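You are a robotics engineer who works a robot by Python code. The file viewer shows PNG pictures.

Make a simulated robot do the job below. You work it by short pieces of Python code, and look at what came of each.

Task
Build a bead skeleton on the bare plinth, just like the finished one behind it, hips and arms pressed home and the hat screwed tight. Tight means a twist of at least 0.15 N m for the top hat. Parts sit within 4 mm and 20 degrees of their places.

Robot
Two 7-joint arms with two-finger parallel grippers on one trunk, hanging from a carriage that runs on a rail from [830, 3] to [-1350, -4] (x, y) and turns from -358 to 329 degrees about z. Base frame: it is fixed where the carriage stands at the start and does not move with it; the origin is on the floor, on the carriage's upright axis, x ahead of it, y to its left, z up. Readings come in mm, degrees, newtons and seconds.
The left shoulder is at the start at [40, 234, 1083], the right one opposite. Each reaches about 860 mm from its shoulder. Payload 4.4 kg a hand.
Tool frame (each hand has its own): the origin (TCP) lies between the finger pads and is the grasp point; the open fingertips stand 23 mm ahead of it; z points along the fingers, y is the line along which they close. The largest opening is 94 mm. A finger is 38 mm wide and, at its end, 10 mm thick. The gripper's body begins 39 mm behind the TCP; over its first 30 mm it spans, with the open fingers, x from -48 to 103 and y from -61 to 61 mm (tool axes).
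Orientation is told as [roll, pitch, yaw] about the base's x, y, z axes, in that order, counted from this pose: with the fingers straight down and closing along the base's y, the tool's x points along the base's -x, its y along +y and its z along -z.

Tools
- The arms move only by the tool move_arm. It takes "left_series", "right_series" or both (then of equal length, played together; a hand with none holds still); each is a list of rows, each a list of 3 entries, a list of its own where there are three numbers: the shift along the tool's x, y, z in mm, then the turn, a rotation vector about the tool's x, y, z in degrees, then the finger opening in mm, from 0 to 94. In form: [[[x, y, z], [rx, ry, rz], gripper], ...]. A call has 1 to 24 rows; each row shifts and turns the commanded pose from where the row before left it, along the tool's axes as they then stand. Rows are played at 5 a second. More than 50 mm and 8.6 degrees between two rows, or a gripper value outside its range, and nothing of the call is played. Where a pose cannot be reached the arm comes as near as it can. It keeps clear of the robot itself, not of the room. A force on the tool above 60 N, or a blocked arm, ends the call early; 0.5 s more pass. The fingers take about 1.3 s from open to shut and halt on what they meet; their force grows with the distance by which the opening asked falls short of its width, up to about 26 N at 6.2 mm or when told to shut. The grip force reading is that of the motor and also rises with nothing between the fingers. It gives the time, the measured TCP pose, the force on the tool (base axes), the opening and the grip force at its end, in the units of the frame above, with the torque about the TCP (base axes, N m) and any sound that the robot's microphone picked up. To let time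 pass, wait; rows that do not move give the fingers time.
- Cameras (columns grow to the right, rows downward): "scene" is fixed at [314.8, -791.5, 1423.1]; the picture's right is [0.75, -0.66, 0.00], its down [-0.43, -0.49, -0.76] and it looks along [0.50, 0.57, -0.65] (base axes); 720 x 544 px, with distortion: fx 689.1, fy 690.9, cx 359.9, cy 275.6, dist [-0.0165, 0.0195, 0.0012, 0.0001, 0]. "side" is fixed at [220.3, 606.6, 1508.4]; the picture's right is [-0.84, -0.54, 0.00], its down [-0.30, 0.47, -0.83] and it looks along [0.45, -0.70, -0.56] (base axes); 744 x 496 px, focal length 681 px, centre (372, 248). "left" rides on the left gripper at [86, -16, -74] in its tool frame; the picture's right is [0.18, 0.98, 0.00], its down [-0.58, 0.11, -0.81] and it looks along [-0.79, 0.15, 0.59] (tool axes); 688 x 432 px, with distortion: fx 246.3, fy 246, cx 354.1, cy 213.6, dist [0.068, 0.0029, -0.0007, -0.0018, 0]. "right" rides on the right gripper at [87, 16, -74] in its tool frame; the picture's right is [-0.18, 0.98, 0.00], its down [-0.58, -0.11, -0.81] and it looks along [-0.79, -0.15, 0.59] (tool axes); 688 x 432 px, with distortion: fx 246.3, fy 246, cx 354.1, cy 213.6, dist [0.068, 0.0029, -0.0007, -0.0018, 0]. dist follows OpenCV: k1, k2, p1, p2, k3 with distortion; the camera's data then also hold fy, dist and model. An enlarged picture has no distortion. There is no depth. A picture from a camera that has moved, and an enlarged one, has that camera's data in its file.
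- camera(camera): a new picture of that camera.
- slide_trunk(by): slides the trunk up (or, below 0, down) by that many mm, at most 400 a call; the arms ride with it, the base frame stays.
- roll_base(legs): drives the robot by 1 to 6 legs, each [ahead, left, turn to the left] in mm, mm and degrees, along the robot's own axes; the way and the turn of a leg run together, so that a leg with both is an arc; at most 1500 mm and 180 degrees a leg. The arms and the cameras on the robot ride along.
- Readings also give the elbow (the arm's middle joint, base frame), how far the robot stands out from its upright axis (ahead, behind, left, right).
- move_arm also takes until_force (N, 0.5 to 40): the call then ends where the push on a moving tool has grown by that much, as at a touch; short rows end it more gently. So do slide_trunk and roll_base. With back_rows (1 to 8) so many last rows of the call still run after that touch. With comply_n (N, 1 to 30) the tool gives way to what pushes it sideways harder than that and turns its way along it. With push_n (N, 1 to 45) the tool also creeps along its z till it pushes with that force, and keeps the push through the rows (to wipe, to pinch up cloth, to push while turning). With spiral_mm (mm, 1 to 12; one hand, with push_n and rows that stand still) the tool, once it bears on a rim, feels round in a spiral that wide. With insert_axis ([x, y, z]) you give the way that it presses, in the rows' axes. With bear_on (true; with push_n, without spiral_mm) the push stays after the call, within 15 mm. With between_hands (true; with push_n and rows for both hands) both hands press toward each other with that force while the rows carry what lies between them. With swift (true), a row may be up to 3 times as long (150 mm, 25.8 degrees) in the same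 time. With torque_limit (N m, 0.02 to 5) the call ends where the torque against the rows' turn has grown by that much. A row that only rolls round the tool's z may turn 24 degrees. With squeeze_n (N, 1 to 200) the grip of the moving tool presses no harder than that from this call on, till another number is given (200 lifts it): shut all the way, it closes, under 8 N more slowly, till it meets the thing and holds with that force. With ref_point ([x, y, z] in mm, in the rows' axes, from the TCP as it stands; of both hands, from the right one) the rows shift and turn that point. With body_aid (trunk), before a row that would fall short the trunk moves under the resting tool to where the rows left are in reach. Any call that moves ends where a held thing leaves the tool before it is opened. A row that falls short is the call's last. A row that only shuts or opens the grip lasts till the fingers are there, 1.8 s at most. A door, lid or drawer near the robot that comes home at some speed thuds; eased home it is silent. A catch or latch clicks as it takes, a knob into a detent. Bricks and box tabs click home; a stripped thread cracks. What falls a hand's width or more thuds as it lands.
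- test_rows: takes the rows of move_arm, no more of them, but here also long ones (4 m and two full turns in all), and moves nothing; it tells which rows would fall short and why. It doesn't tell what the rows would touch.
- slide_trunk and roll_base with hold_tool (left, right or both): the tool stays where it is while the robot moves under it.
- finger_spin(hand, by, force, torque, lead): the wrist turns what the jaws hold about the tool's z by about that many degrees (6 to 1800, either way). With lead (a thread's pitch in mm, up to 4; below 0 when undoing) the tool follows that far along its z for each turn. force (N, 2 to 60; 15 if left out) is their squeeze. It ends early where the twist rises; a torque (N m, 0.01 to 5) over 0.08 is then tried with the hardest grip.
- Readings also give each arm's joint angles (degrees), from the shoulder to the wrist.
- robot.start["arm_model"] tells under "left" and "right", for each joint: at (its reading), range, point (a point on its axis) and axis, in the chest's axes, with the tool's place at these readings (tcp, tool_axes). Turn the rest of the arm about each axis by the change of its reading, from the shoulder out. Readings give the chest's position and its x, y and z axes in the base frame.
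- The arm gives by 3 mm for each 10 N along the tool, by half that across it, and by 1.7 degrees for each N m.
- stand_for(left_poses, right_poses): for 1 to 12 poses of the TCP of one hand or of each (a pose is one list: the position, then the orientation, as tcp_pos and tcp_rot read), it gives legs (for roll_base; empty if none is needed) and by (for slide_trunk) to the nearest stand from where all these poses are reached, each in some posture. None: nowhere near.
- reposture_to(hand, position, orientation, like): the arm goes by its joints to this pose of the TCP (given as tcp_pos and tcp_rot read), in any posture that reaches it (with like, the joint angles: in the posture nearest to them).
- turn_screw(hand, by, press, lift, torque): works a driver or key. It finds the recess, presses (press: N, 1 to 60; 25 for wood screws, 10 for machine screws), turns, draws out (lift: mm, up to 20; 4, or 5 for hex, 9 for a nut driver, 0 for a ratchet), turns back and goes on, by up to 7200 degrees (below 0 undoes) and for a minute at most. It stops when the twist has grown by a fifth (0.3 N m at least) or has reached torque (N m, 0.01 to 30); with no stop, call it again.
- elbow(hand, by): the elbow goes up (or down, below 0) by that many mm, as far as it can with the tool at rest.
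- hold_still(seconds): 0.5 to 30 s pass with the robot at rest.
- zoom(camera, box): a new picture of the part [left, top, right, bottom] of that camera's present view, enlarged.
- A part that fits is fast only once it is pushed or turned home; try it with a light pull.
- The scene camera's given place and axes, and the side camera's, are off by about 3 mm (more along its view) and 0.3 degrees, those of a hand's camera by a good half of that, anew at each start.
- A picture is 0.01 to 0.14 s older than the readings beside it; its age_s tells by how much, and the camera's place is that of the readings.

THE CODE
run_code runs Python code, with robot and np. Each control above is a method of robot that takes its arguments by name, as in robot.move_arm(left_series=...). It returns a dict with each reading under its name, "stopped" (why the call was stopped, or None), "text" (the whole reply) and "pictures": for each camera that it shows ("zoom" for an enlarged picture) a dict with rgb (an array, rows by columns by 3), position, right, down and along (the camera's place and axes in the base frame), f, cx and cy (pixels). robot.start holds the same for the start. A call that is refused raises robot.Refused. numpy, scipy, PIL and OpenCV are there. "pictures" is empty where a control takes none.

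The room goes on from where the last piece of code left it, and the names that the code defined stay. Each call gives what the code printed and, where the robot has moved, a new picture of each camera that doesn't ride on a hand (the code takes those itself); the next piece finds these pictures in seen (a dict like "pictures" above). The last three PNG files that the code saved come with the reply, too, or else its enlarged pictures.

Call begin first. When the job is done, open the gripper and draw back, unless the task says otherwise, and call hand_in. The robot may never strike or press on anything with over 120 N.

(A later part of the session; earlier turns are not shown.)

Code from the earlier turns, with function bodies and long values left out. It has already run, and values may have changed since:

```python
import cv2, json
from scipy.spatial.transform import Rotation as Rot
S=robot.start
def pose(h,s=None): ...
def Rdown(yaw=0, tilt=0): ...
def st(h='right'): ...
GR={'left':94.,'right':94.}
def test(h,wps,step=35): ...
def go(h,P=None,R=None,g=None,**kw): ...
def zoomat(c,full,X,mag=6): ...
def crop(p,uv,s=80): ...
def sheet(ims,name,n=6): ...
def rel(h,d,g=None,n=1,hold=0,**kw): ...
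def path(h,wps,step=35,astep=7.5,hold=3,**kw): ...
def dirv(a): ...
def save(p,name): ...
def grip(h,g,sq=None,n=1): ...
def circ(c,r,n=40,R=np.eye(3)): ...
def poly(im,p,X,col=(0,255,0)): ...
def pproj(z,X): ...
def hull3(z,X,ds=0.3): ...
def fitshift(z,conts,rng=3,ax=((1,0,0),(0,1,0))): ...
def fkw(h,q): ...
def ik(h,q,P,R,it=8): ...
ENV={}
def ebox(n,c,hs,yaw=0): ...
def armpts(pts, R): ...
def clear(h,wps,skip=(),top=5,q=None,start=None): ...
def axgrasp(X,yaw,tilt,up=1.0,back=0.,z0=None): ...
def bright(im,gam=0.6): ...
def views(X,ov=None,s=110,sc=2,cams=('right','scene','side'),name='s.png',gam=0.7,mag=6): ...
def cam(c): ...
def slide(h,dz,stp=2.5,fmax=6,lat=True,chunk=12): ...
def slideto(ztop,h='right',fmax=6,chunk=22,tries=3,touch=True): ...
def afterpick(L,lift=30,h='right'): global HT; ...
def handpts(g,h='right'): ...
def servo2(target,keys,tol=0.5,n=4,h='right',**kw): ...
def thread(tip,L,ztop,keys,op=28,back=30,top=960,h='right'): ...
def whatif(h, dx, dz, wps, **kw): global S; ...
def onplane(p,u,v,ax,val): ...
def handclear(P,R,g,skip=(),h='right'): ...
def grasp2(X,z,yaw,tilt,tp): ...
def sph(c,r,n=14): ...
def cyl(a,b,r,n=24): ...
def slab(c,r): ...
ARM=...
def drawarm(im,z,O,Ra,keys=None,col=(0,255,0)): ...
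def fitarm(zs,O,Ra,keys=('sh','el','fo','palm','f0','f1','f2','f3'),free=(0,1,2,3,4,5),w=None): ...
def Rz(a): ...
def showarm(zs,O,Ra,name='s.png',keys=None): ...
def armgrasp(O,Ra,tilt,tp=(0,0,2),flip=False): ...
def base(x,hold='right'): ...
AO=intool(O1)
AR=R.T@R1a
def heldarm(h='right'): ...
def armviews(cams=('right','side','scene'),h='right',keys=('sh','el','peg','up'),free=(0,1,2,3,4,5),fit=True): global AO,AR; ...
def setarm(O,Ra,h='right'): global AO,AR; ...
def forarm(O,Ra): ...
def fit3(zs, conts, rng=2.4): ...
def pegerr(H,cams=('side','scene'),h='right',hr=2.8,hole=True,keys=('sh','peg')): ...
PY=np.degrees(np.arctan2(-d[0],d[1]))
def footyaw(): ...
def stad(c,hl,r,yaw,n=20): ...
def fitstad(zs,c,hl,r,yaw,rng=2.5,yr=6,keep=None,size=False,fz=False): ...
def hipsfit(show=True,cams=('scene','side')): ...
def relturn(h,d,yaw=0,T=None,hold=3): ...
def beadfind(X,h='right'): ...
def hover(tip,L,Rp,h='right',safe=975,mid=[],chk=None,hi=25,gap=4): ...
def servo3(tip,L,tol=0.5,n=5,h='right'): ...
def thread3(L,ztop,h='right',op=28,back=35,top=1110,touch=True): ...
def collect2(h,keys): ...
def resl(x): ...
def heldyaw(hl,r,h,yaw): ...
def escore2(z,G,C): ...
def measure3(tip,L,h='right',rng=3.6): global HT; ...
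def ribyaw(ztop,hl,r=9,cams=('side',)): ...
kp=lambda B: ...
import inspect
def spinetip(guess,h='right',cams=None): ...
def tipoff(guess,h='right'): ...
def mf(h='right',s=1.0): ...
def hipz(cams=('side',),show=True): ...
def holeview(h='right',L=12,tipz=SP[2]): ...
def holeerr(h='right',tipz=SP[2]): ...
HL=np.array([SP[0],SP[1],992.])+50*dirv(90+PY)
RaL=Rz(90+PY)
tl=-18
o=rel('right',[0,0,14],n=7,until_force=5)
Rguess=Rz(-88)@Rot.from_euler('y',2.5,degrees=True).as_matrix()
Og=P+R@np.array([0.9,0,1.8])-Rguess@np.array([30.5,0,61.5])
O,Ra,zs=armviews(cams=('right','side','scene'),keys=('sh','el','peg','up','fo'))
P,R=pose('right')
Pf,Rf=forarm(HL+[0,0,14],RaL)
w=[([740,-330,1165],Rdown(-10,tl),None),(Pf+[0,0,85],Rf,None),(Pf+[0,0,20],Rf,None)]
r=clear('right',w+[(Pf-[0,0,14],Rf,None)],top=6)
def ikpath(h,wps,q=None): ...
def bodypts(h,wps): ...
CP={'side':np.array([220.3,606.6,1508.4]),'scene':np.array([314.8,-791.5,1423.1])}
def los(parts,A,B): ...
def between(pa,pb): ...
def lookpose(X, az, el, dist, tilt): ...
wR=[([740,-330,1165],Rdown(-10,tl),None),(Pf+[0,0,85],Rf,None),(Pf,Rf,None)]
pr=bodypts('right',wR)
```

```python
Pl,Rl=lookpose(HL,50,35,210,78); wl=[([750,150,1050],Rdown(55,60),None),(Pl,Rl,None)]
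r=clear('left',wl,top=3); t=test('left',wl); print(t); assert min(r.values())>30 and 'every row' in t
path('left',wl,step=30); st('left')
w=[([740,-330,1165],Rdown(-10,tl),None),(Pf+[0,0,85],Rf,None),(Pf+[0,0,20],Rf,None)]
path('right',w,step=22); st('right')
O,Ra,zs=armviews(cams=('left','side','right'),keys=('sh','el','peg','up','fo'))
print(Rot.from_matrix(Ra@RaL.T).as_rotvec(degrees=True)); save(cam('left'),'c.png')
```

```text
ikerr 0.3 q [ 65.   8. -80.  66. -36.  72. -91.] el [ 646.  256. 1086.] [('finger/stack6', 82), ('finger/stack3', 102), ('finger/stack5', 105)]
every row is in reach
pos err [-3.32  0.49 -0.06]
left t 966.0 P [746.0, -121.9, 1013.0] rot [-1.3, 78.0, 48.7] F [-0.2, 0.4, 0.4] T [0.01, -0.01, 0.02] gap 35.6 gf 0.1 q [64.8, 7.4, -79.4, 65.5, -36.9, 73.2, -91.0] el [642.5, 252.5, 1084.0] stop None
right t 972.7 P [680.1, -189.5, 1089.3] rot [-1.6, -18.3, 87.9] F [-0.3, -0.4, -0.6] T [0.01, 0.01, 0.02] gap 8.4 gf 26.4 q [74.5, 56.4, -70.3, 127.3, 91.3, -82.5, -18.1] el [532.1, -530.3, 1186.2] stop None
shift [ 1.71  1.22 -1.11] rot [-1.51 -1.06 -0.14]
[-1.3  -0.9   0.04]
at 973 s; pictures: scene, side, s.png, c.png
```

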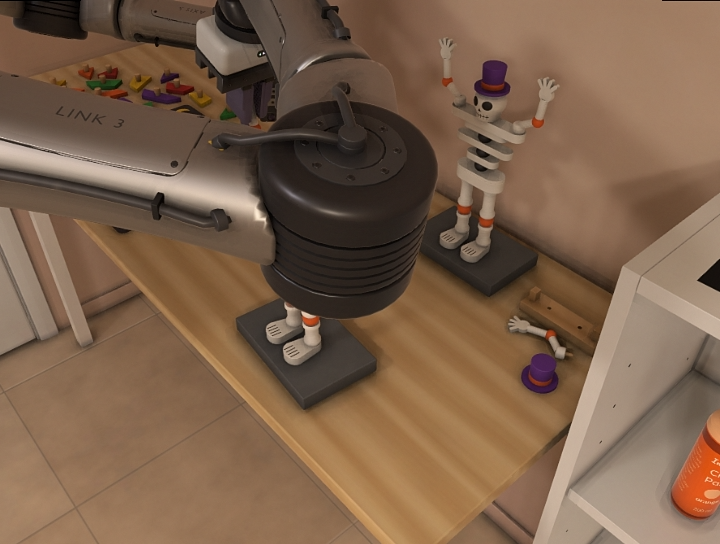

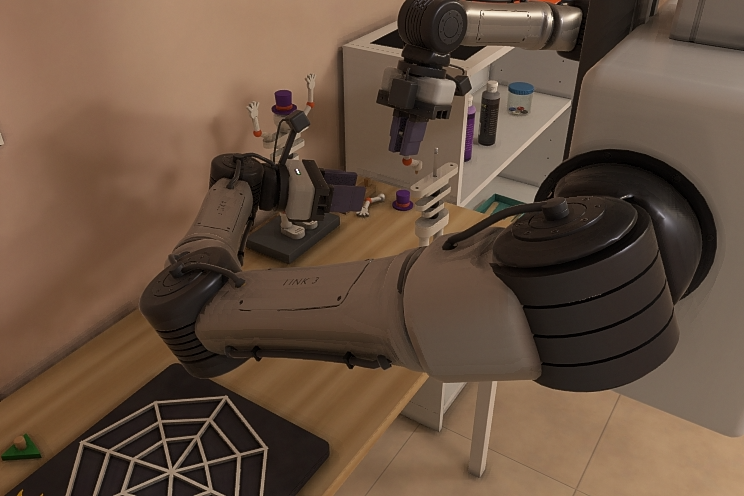

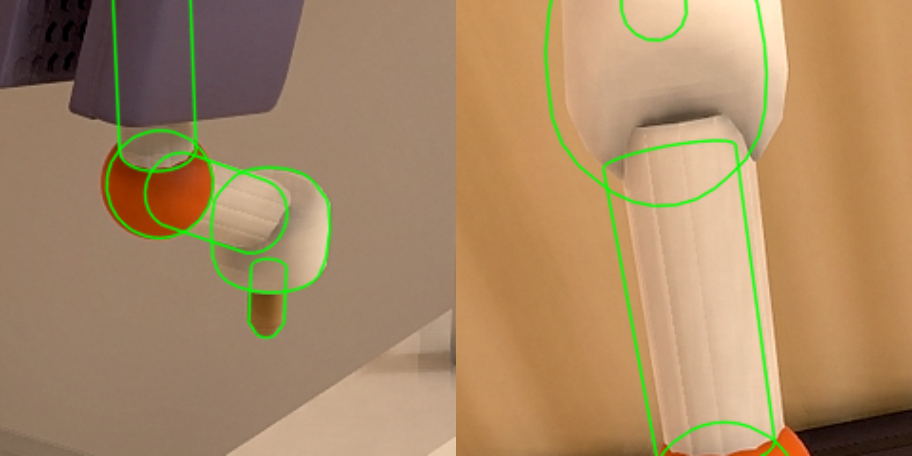

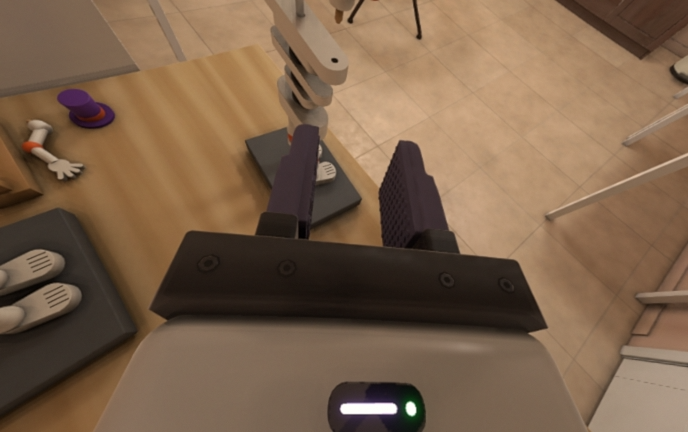

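```python
Pl,Rl=lookpose(HL,50,32,215,89); wl=[(Pl,Rl,None)]
r=clear('left',wl,top=3); print(between(bodypts('left',wl),bodypts('right',[(Pf,None,None)]))); assert min(r.values())>30
path('left',wl,step=15); st('left')
O,Ra=heldarm(); 
zr=zoomat('right',cam('right'),O+Ra@np.array([20,0,25.]),2)
Or,Rr=fitarm([zr],O,Ra,keys=('sh','el','up','fo'),free=(0,4,5)); print('right only',Or-O,Rot.from_matrix(Rr@RaL.T).as_rotvec(degrees=True))
zs=[zoomat('left',cam('left'),O+Ra@np.array([10,0,10.]),5),zoomat('side',cam('side'),O+Ra@np.array([10,0,10.]),6)]
O2,R2=fitarm(zs,O,Ra,keys=('sh','el','peg','up','fo')); print('left+side',O2-O,Rot.from_matrix(R2@RaL.T).as_rotvec(degrees=True))
ims=[]
for z,(o_,r_) in zip(zs+[zr],[(O2,R2)]*2+[(Or,Rr)]):
    im=bright(z['rgb'],.8); drawarm(im,z,o_,r_,('sh','el','peg','up','fo')); ims.append(cv2.resize(crop({'rgb':im},pproj(z,o_+r_@np.array([12,0,12.])),170),None,fx=1.6,fy=1.6))
sheet(ims,'s.png',3)
```

```text
ikerr 0.0 q [ 60.   6. -75.  64. -31.  75. -94.] el [ 633.  247. 1058.] [('finger/stack6', 73), ('finger/stack3', 95), ('finger/stack5', 96)]
(40, 'finger', 'finger')
pos err [ 1.84 -0.19 -1.95]
left t 973.8 P [735.9, -127.1, 1020.6] rot [4.7, 89.3, 54.6] F [0.0, -0.3, -0.1] T [0.0, 0.02, 0.01] gap 35.6 gf 0.0 q [60.1, 6.2, -75.1, 64.3, -31.2, 75.2, -93.4] el [631.6, 246.3, 1057.9] stop None
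right only [-0.35 -0.06  0.08] [0.2  2.62 1.96]
left+side [1.39 1.57 0.17] [-2.03 -1.5  -1.8 ]
at 974 s; pictures: scene, side, s.png
```

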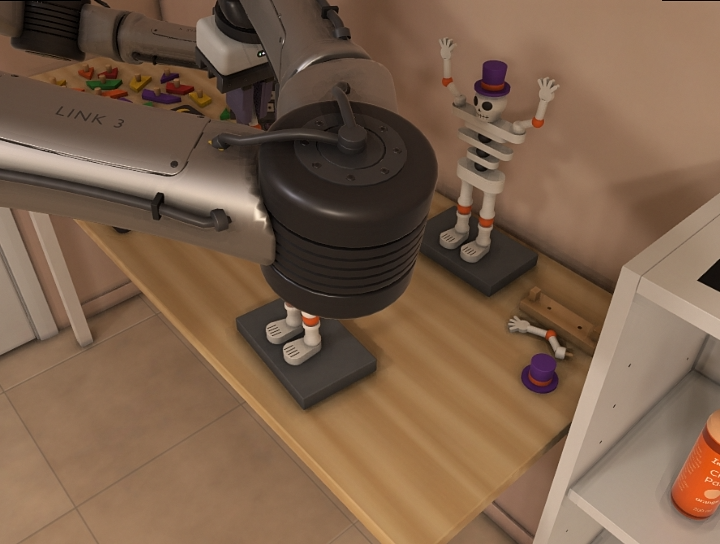

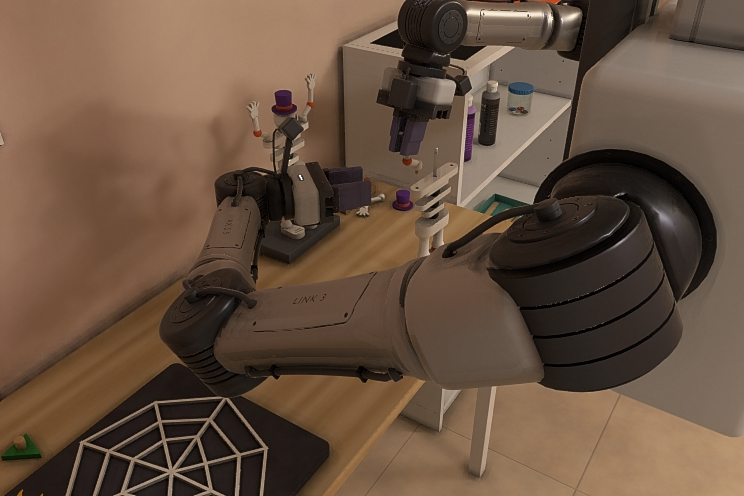

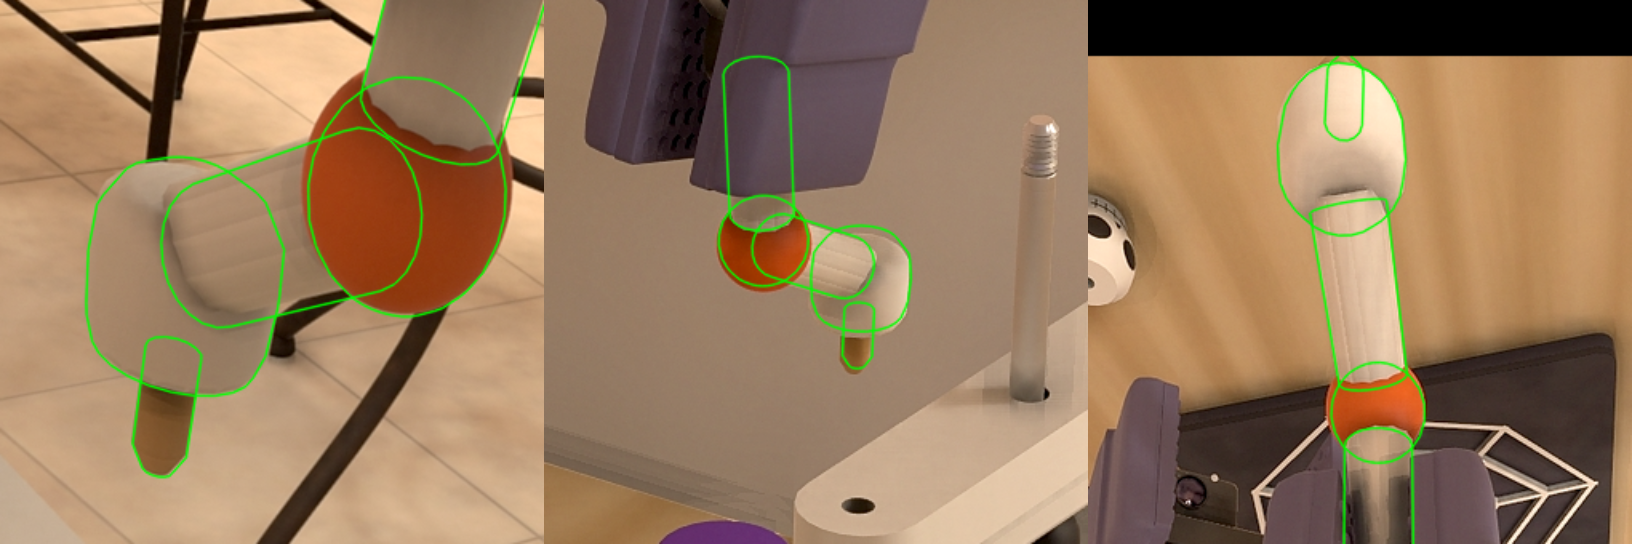

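```python
setarm(O2,R2); Rt=Rdown(88.3,-18.5)
Pt=HL+[0,0,14.5]-Rt@AO
go('right',Pt+[0,0,8],Rt,step=6); go('right',Pt,Rt,step=3); st('right')
print(Rot.from_matrix(heldarm()[1]@RaL.T).as_rotvec(degrees=True))
def pegerr2(H,cams=('left','side'),h='right',hr=2.8,rng=3.0,name='s.png'):
    # per camera: 2-D image offsets of peg and hole, then least squares for hole - peg tip
    O,Ra=heldarm(h); tipw=O+Ra@np.array([0,0,-10.]); A=[];b=[];ims=[]
    for c in cams:
        z=zoomat(c,cam(c),(O+H)/2,6); v=H-z['position']; v=v/np.linalg.norm(v); e1=np.cross(v,[0,0,1.]); e1/=np.linalg.norm(e1); e2=np.cross(e1,v)
        Cs=hull3(z,ARM['sh']@Ra.T+O,0.4); Cp=hull3(z,ARM['peg']@Ra.T+O,0.2); pu=pproj(z,Cs).astype(np.float32)
        kp=np.array([cv2.pointPolygonTest(pu,(float(a),float(b_)),True)<-2 for a,b_ in pproj(z,Cp)])
        ks=((Cs-O)@Ra)[:,0]<3
        cs=[(Cs,ks,.6)]+([(Cp,kp,1.)] if kp.sum()>8 else [])
        dp,s1=fitshift(z,cs,rng,ax=(e1,e2))
        Ch=circ(H,hr,61)[:-1]; pp=pproj(z,Cp+dp).astype(np.float32); kh=np.array([cv2.pointPolygonTest(pp,(float(a),float(b_)),True)<-1 for a,b_ in pproj(z,Ch)])
        dh,s2=fitshift(z,[(Ch,kh if kh.sum()>20 else None,1)],rng,ax=(e1,e2))
        d=(H+dh)-(tipw+dp); A+=[e1,e2]; b+=[d@e1,d@e2]
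        s=75 if c not in('side','scene') else 60; uv=pproj(z,(tipw+H)/2+[0,0,3]); u0,v0=int(round(uv[0]))-s,int(round(uv[1]))-s; sc=250/s; q=dict(z)
        im=cv2.resize(bright(crop(z,uv,s),.9),None,fx=sc,fy=sc,interpolation=cv2.INTER_CUBIC); q['f']=z['f']*sc; q['cx']=(z['cx']-u0+.5)*sc-.5; q['cy']=(z['cy']-v0+.5)*sc-.5
        drawarm(im,q,O+dp,Ra,('sh','peg')); poly(im,q,circ(H+dh,hr),(255,0,0)); ims.append(im); print(c,'peg',np.round([dp@e1,dp@e2],2),'hole',np.round([dh@e1,dh@e2],2),'%.2f %.2f'%(s1,s2))
    e,res,_,_=np.linalg.lstsq(np.array(A),np.array(b),rcond=None); sheet(ims,name,3); print('ERR hole-tip',e,'res',np.sqrt(res)); return e
e=pegerr2(HL)
```

```text
right t 976.4 P [682.0, -191.3, 1067.3] rot [-0.1, -18.4, 88.2] F [-0.3, 0.3, -0.3] T [0.0, 0.02, 0.02] gap 8.4 gf 26.0 q [72.1, 56.5, -71.3, 126.1, 90.5, -81.3, -20.5] el [528.6, -528.0, 1177.2] stop None
[-1.89 -0.09 -1.  ]
left peg [0.1 1.1] hole [0.3  1.15] 0.67 0.68
side peg [ 0.6 -0.7] hole [ 0.7  -0.85] 0.76 0.67
ERR hole-tip [-1.14  1.08 -3.08] res [0.07]
at 976 s; pictures: scene, side, s.png
```

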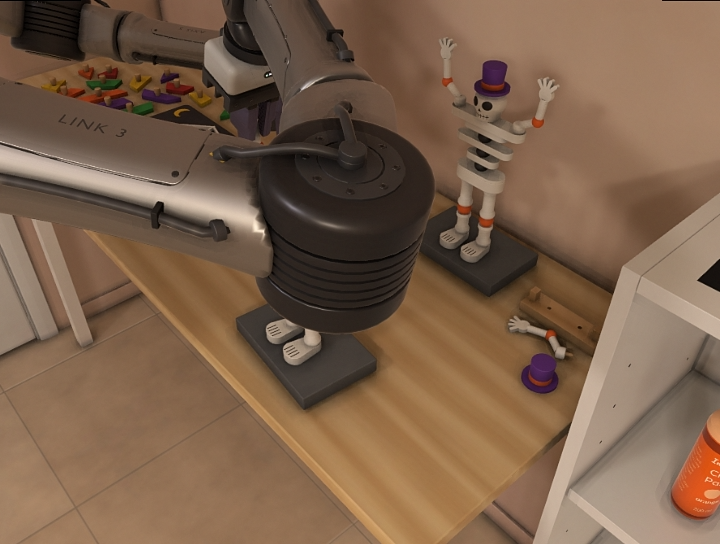

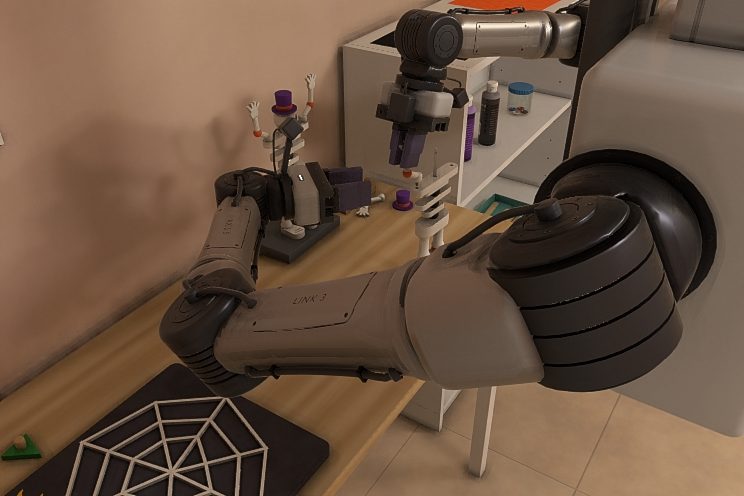

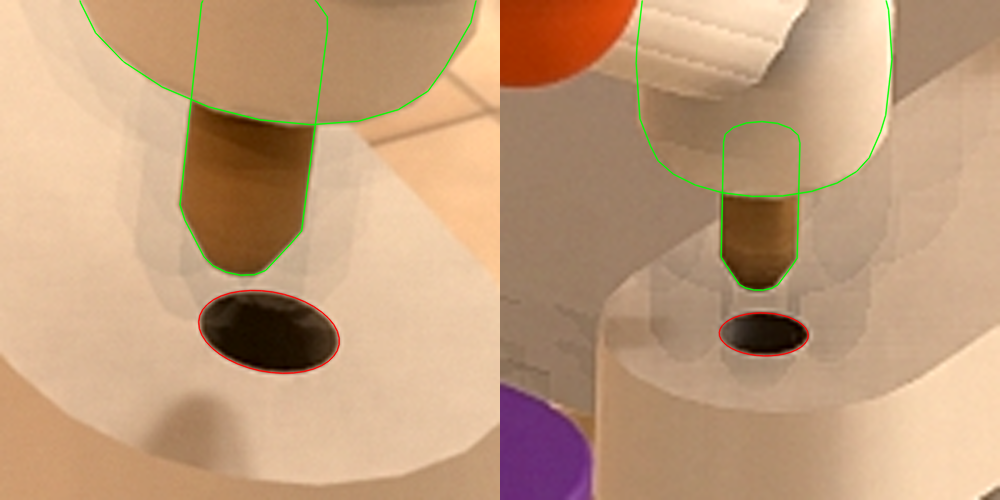

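```python
for i in range(4):
    m=np.linalg.norm(e[:2])
    if m<0.5: break
    k=0.85 if m>1.2 else 0.6
    rel('right',[k*e[0],k*e[1],0],hold=3); e=pegerr2(HL,hr=2.7)
if np.linalg.norm(e[:2])<0.9:
    o=rel('right',[0,0,e[2]-6],n=9,until_force=3); mf(s=0.6); print(heldarm()[0])
    zs=views(HL+[0,0,6],cams=('left','side'),s=130,sc=2,name='t.png')
```

```text
left peg [0.3  0.05] hole [0.3  0.95] 0.67 0.70
side peg [ 0.95 -1.8 ] hole [ 0.75 -0.8 ] 0.75 0.69
ERR hole-tip [ 0.49  0.24 -3.66] res [0.01]
left peg [-0.7 -0.1] hole [0.3  0.95] 0.66 0.71
side peg [ 0.55 -1.5 ] hole [ 0.75 -0.8 ] 0.74 0.69
ERR hole-tip [-0.21  0.83 -3.55] res [0.01]
left peg [0.45 1.9 ] hole [0.35 0.95] 0.68 0.72
side peg [0.35 0.35] hole [ 0.75 -0.8 ] 0.76 0.70
ERR hole-tip [-0.18 -0.58 -3.54] res [0.02]
left peg [0.4 1.9] hole [0.3  0.95] 0.68 0.72
side peg [0.4  0.35] hole [ 0.75 -0.8 ] 0.76 0.70
ERR hole-tip [-0.15 -0.54 -3.52] res [0.03]
right P [679.5, -188.8, 1058.4] meanF [0.15, 0.11, 0.04] T [0.0, 0.03, -0.02] gap 8.4 gf 25.4
[ 677.83 -219.76  996.1 ]
at 983 s; pictures: scene, side, s.png, t.png
```

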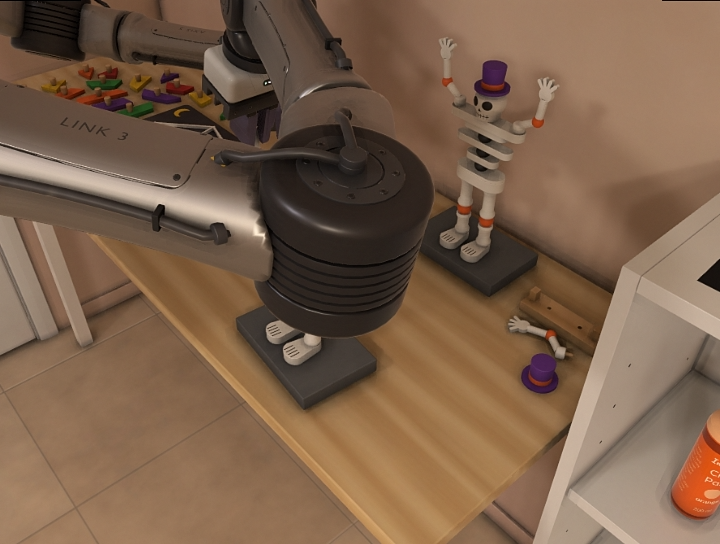

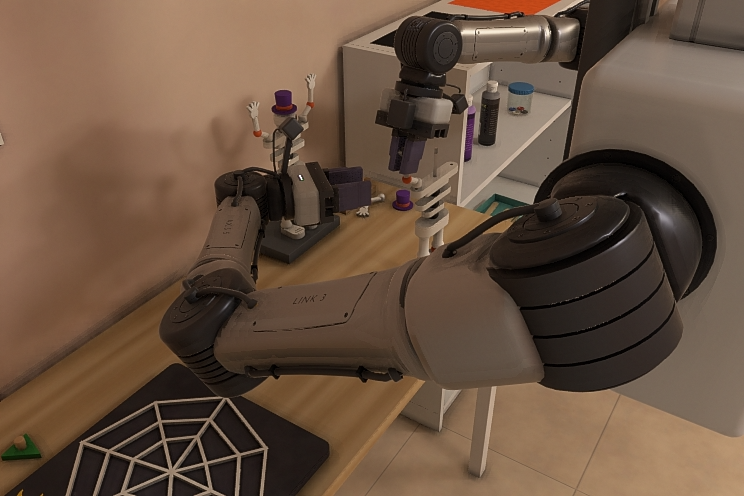

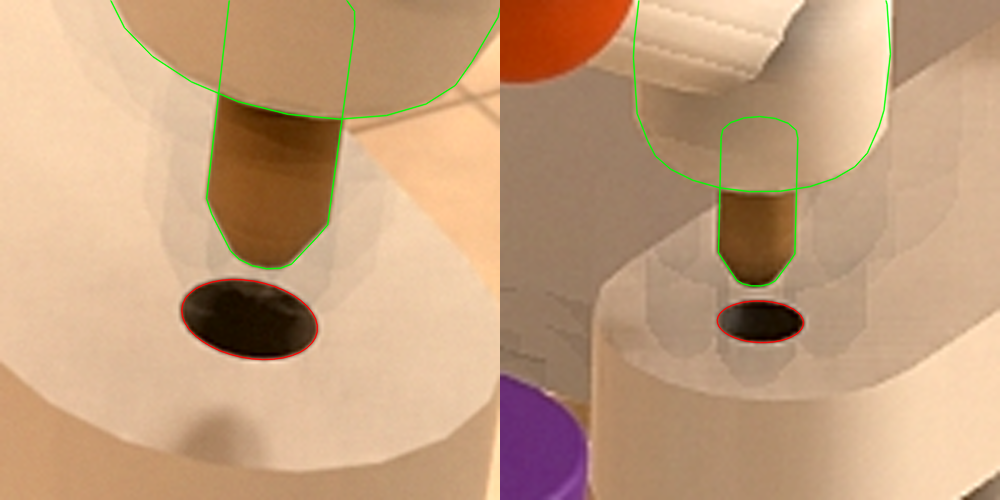

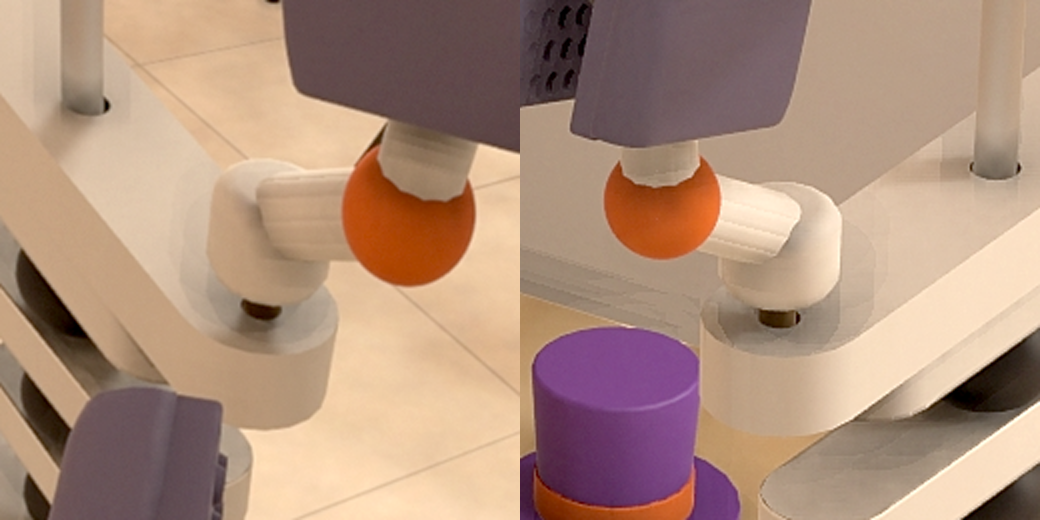

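```python
o=rel('right',[0,0,-9],n=12,until_force=5); mf(s=0.6); print(heldarm()[0])
zs=views(HL+[0,-10,0],cams=('left','side'),s=170,sc=1.8,name='t.png'); hipz()
```

```text
>> heard: snap
right P [681.9, -189.7, 1051.4] meanF [-0.3, 1.59, 3.98] T [-0.14, -0.01, -0.01] gap 8.4 gf 26.5
[ 680.16 -221.09  989.31]
hips top [ 674.57 -271.72  913.85] 0.30181331798420724
at 986 s; pictures: scene, side, t.png, h.png
```

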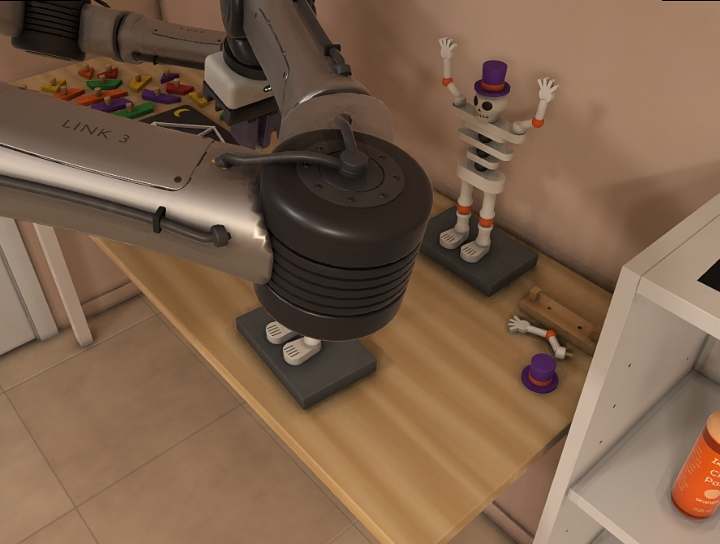

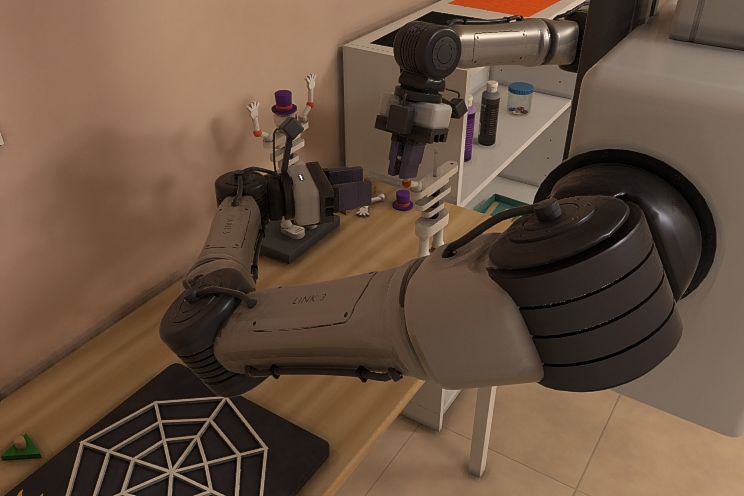

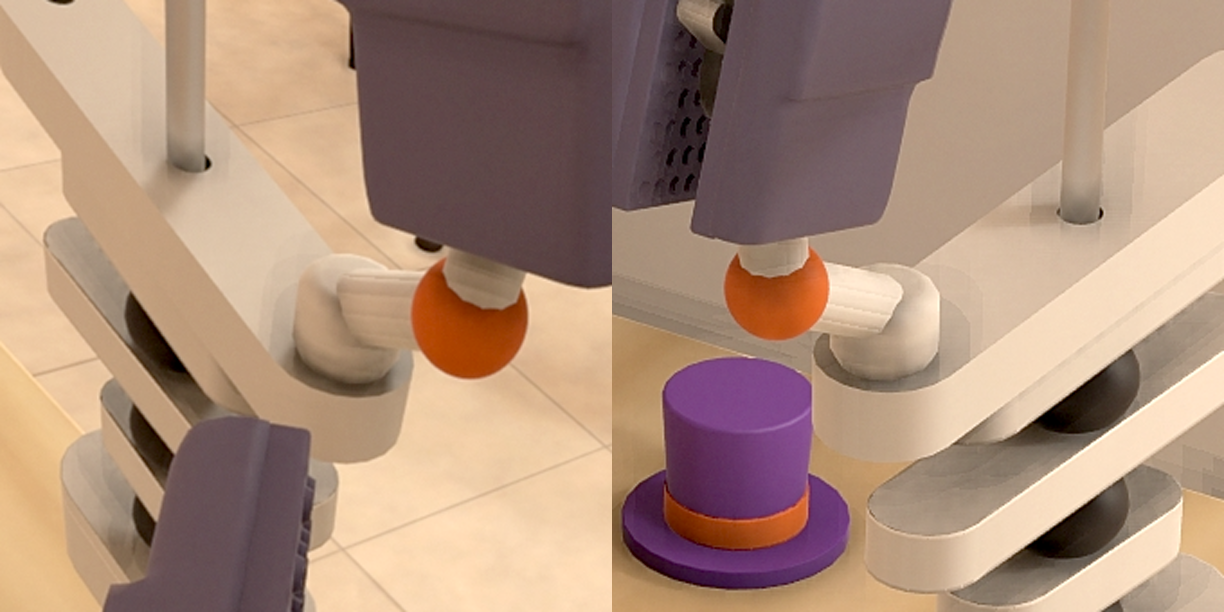

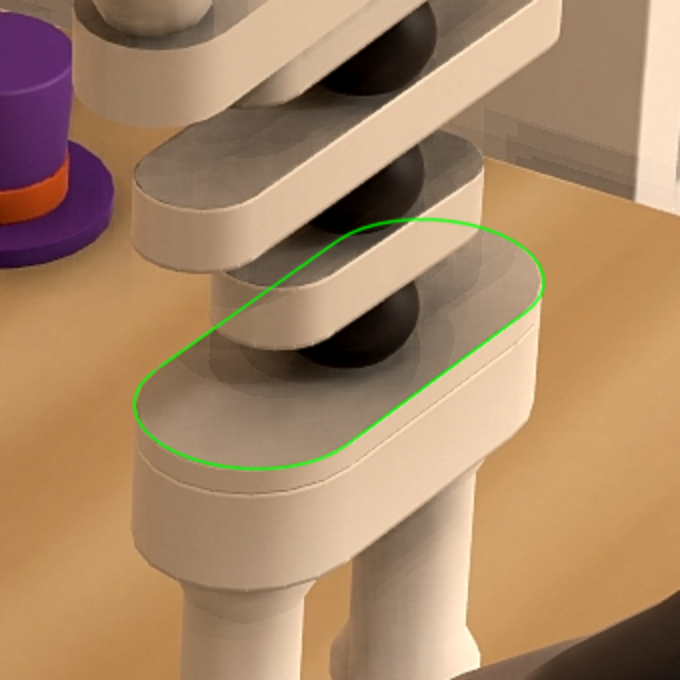

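```python
for i in range(3):
    rel('right',[0,0.2 if i==0 else 0,1.0],hold=1); F=mf(s=0.5)
    if F[2]<0.3: break
grip('right',30,None,2); mf(s=0.5)
P,R=pose('right'); assert S['right_finger_gap']>25
go('right',P+[0,0,70],None,step=10); st('right')
zs=views(HL+[0,10,25],cams=('left','side'),s=215,sc=1.6,name='t.png'); hipz()
```

```text
right P [681.4, -189.3, 1052.1] meanF [0.5, 1.49, 1.23] T [-0.05, -0.03, 0.07] gap 8.4 gf 25.7
right P [680.9, -189.7, 1052.3] meanF [0.39, 0.24, -0.46] T [0.01, -0.05, -0.02] gap 8.4 gf 26.2
right P [680.5, -190.1, 1052.4] meanF [-0.26, 0.13, 0.28] T [0.01, 0.0, -0.01] gap 29.4 gf 0.1
pos err [-0.4 -1.6  1.2]
right t 991.9 P [680.9, -188.5, 1121.2] rot [0.0, -18.5, 88.3] F [-0.3, 0.1, -0.5] T [0.03, 0.0, -0.01] gap 29.4 gf 0.0 q [78.6, 55.6, -69.0, 125.9, 97.3, -85.5, -18.3] el [539.6, -524.5, 1201.6] stop None
hips top [ 674.57 -271.72  913.8 ] 0.2982471297500307
at 992 s; pictures: scene, side, t.png, h.png
```

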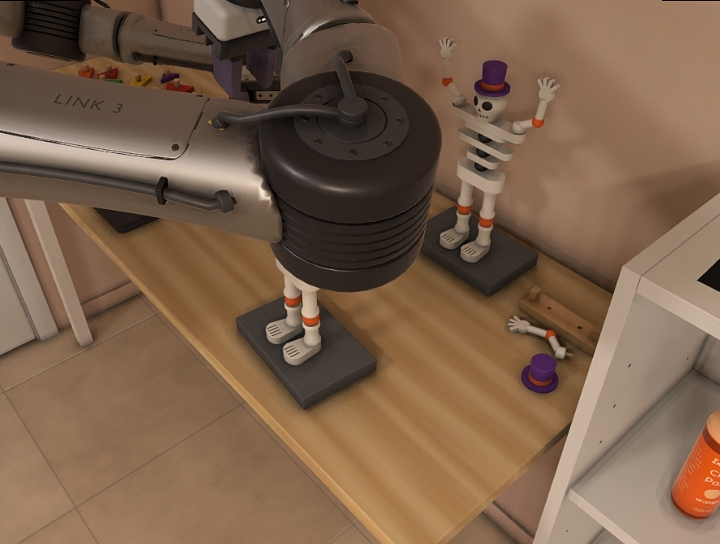

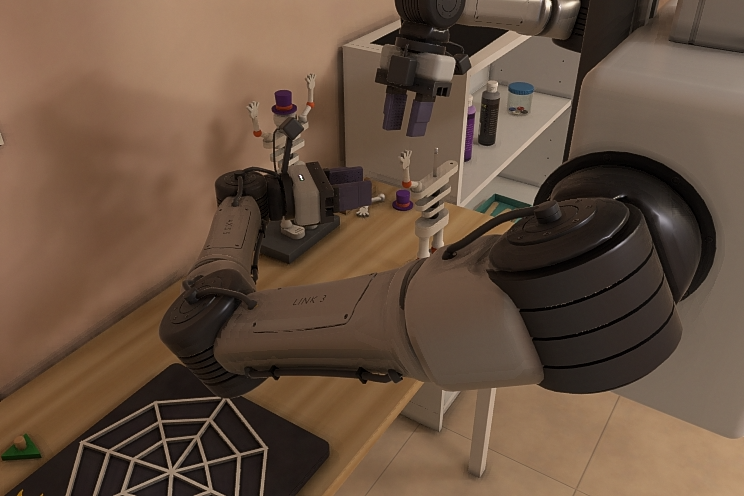

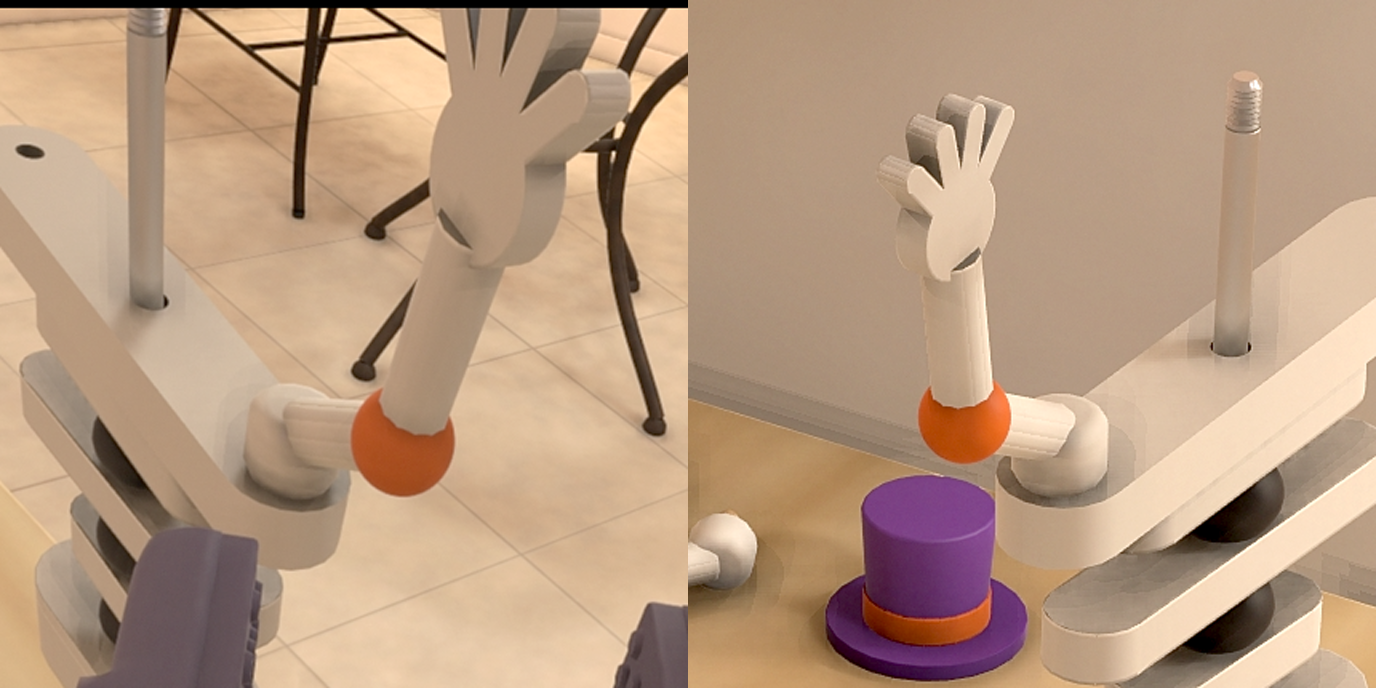

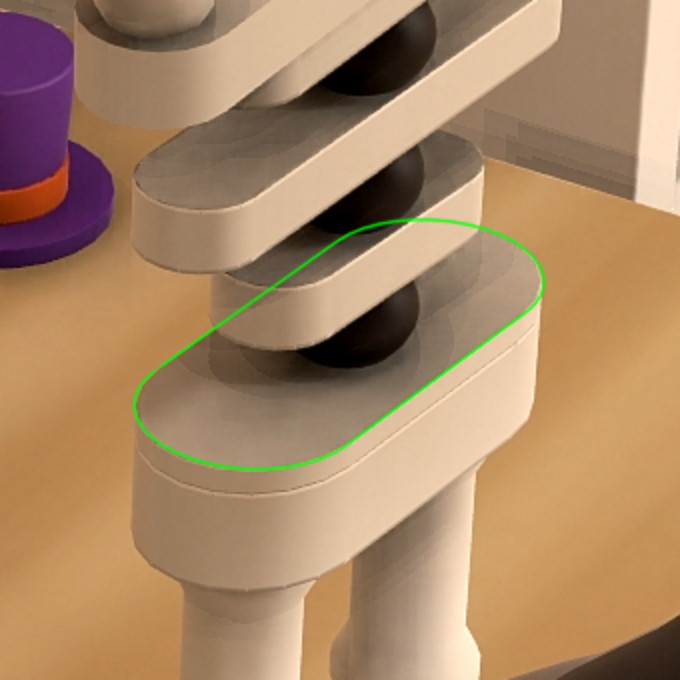

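```python
cL=HL+28*dirv(90+PY); ebox('armL',[cL[0],cL[1],1035],[9,22,43],PY)
wl=[([780,0,1040],Rdown(52,75),None),([750,150,1050],Rdown(55,60),None),([600,350,1020],Rdown(60,40),None)]
r=clear('left',wl,top=3); assert min(r.values())>20
path('left',wl,step=30); st('left')
P,R=pose('right'); w=[(P+[0,0,25],R,30),([780,-300,1150],Rdown(100,10),30)]
r=clear('right',w,top=4); assert min(r.values())>15
path('right',w,step=25); st('right')
zl=dirv(116); rl=dirv(26); Ra2=np.stack([rl,[0,0,-1.],zl],1); Ra2=Rot.from_rotvec(-rl*0).as_matrix()@Ra2; O2_=np.array([917.5,-498.6,768.5])-6.5*zl
zs=[zoomat(c,cam(c),O2_+Ra2@np.array([18,0,35.]),6 if c!='right' else 4) for c in('scene','side','right')]; zs=[z for z in zs if z is not None]
OB,RB=fitarm(zs[:2],O2_,Ra2,keys=('sh','el','fo','up','palm','f0','f1','f2','f3')); print(OB,RB); showarm(zs,OB,RB)
```

```text
ikerr 0.3 q [ 68.  83. -82. 118. -58.  78. -93.] el [ 376.  602. 1209.] [('finger/armL', 55), ('finger/stack6', 86), ('finger/stack3', 108)]
pos err [ 1.3  1.8 -1.1]
left t 996.6 P [598.7, 348.2, 1021.1] rot [0.2, 39.6, 60.6] F [0.8, -0.3, -0.3] T [0.01, 0.0, 0.0] gap 35.6 gf 0.0 q [65.8, 82.5, -79.8, 118.6, -59.0, 77.6, -91.5] el [374.3, 603.3, 1211.9] stop None
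ikerr 0.0 q [  90.   52.  -78.  105.   85. -108.  -49.] el [ 560. -509. 1244.] [('finger/armL', 41), ('finger/spine2', 86), ('body/armL', 98), ('cam/armL', 120)]
pos err [ 1.   1.9 -2.7]
right t 998.7 P [779.0, -301.9, 1152.7] rot [0.1, 10.0, 100.2] F [-0.5, -0.2, 0.3] T [0.0, -0.01, -0.01] gap 29.4 gf 0.1 q [94.9, 52.6, -83.7, 104.8, 88.1, -105.8, -48.7] el [556.2, -509.1, 1258.5] stop None
[ 920.08 -503.41  768.95] [[ 0.91  0.07 -0.41]
 [ 0.42 -0.07  0.91]
 [ 0.04 -1.   -0.09]]
at 999 s; pictures: scene, side, s.png
```

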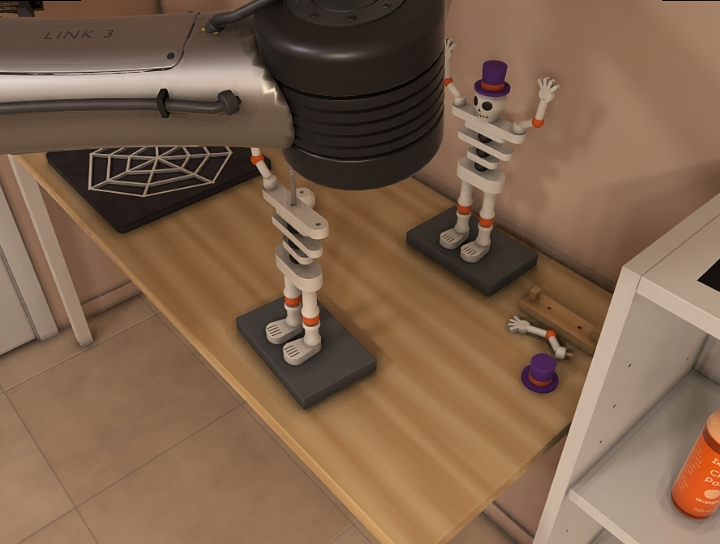

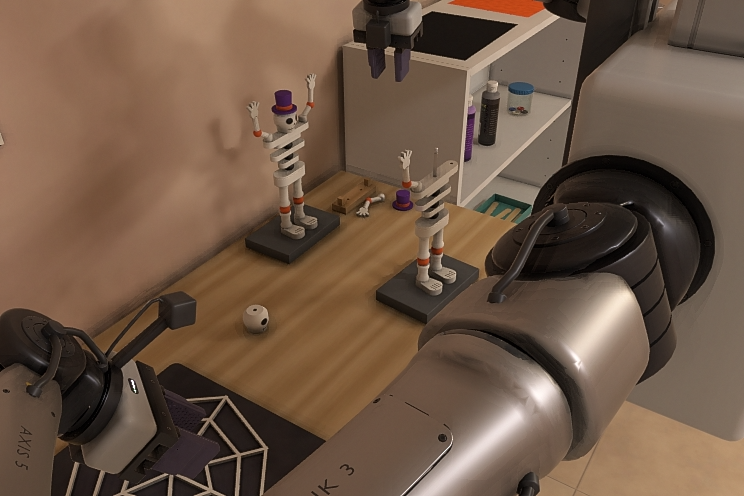

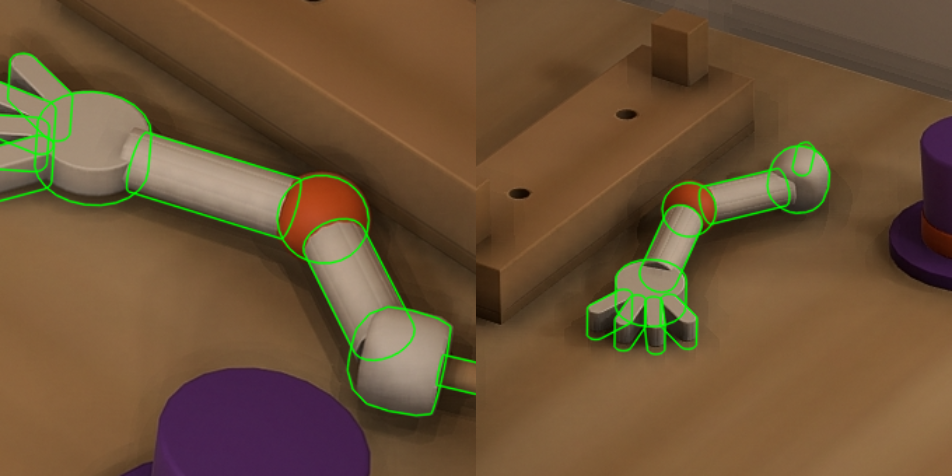

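```python
fe=OB+RB@np.array([26.3,0,23.7]); fp=OB+RB@np.array([30.5,0,61.5]); yawB=np.degrees(np.arctan2(*(fp-fe)[[1,0]])); print(fe,fp,yawB)
gp=OB+RB@np.array([28.3,0,41.5]); print(gp)
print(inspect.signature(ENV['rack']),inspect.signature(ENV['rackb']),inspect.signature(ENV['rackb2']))
for k in('rack','rackb','rackb2'): print(k,[c.cell_contents for c in ENV[k].__closure__])
ENV.pop('arm2',None)
for tilt in (45,40,50):
  Pg,Rg=axgrasp(gp,yawB,tilt,0.3,0)
  for op in (18,22):
    w=[([840,-400,1100],Rg,op),([860,-440,900],Rg,op),(Pg+[0,0,50],Rg,op),(Pg,Rg,op)]
    print(tilt,op); whatif('right',60,0,w,skip=('table',),top=7)
```

```text
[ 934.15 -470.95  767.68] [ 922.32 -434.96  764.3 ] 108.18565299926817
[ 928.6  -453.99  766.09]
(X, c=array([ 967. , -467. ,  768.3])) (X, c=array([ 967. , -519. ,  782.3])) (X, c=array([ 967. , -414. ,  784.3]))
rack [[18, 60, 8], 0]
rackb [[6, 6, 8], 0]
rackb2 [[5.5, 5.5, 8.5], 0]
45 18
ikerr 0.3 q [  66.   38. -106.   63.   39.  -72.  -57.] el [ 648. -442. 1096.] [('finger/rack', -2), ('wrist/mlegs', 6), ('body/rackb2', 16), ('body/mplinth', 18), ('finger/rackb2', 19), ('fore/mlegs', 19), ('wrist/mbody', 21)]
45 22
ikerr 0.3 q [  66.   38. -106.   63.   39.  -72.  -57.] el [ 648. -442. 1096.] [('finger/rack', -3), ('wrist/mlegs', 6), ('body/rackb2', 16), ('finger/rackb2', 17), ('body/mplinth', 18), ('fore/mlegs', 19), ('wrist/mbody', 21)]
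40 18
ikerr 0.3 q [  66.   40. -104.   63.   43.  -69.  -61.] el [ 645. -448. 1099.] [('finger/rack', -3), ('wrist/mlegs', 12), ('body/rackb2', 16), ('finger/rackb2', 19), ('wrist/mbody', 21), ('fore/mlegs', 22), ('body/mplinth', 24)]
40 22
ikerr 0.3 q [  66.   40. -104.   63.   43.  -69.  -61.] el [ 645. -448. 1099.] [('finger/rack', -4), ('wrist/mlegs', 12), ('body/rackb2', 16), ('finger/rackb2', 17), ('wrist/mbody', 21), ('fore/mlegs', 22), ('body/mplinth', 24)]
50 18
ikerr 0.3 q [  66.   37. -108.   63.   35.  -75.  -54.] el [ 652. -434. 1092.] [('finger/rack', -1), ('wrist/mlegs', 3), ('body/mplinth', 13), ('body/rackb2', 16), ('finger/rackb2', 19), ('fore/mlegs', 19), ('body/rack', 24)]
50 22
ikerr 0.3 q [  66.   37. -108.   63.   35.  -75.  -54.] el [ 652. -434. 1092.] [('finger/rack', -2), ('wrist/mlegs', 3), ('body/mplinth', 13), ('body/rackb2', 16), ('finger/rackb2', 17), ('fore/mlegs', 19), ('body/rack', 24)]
at 999 s; pictures: none, as the robot has not moved
```

```python
z=zoomat('scene',cam('scene'),np.array([945,-450,775.]),6); im=bright(z['rgb'],.8)
for zz in(760.3,776.3): poly(im,z,np.array([[949,-407,zz],[949,-527,zz],[985,-527,zz],[985,-407,zz],[949,-407,zz]]))
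z2=zoomat('side',cam('side'),np.array([945,-450,775.]),6); im2=bright(z2['rgb'],.8)
for zz in(760.3,776.3): poly(im2,z2,np.array([[949,-407,zz],[949,-527,zz],[985,-527,zz],[985,-407,zz],[949,-407,zz]]))
sheet([im,im2],'s.png')
AP=np.vstack([ARM[k] for k in ARM])@RB.T+OB
for k in ARM: X=ARM[k]@RB.T+OB; print(k,X.min(0).round(1),X.max(0).round(1))
```

```text
sh [ 909.1 -506.4  760.4] [ 926.4 -489.9  776.4]
peg [ 917.9 -513.1  766.6] [ 925.7 -502.4  772.1]
el [ 927.2 -477.9  760.7] [ 941.1 -464.   774.7]
up [ 915.6 -495.8  762.8] [ 935.6 -472.5  773.2]
fo [ 920.  -467.5  760. ] [ 937.3 -440.5  772.2]
palm [ 913.1 -444.2  759.4] [ 931.5 -425.7  769.2]
f0 [ 922.2 -428.4  759.2] [ 929.5 -414.4  768. ]
f1 [ 916.2 -428.4  758.6] [ 923.  -414.4  767.7]
f2 [ 908.6 -430.2  758.3] [ 919.2 -417.9  767.6]
f3 [ 903.1 -433.3  758.3] [ 916.4 -424.3  767.6]
at 999 s; pictures: s.png
```

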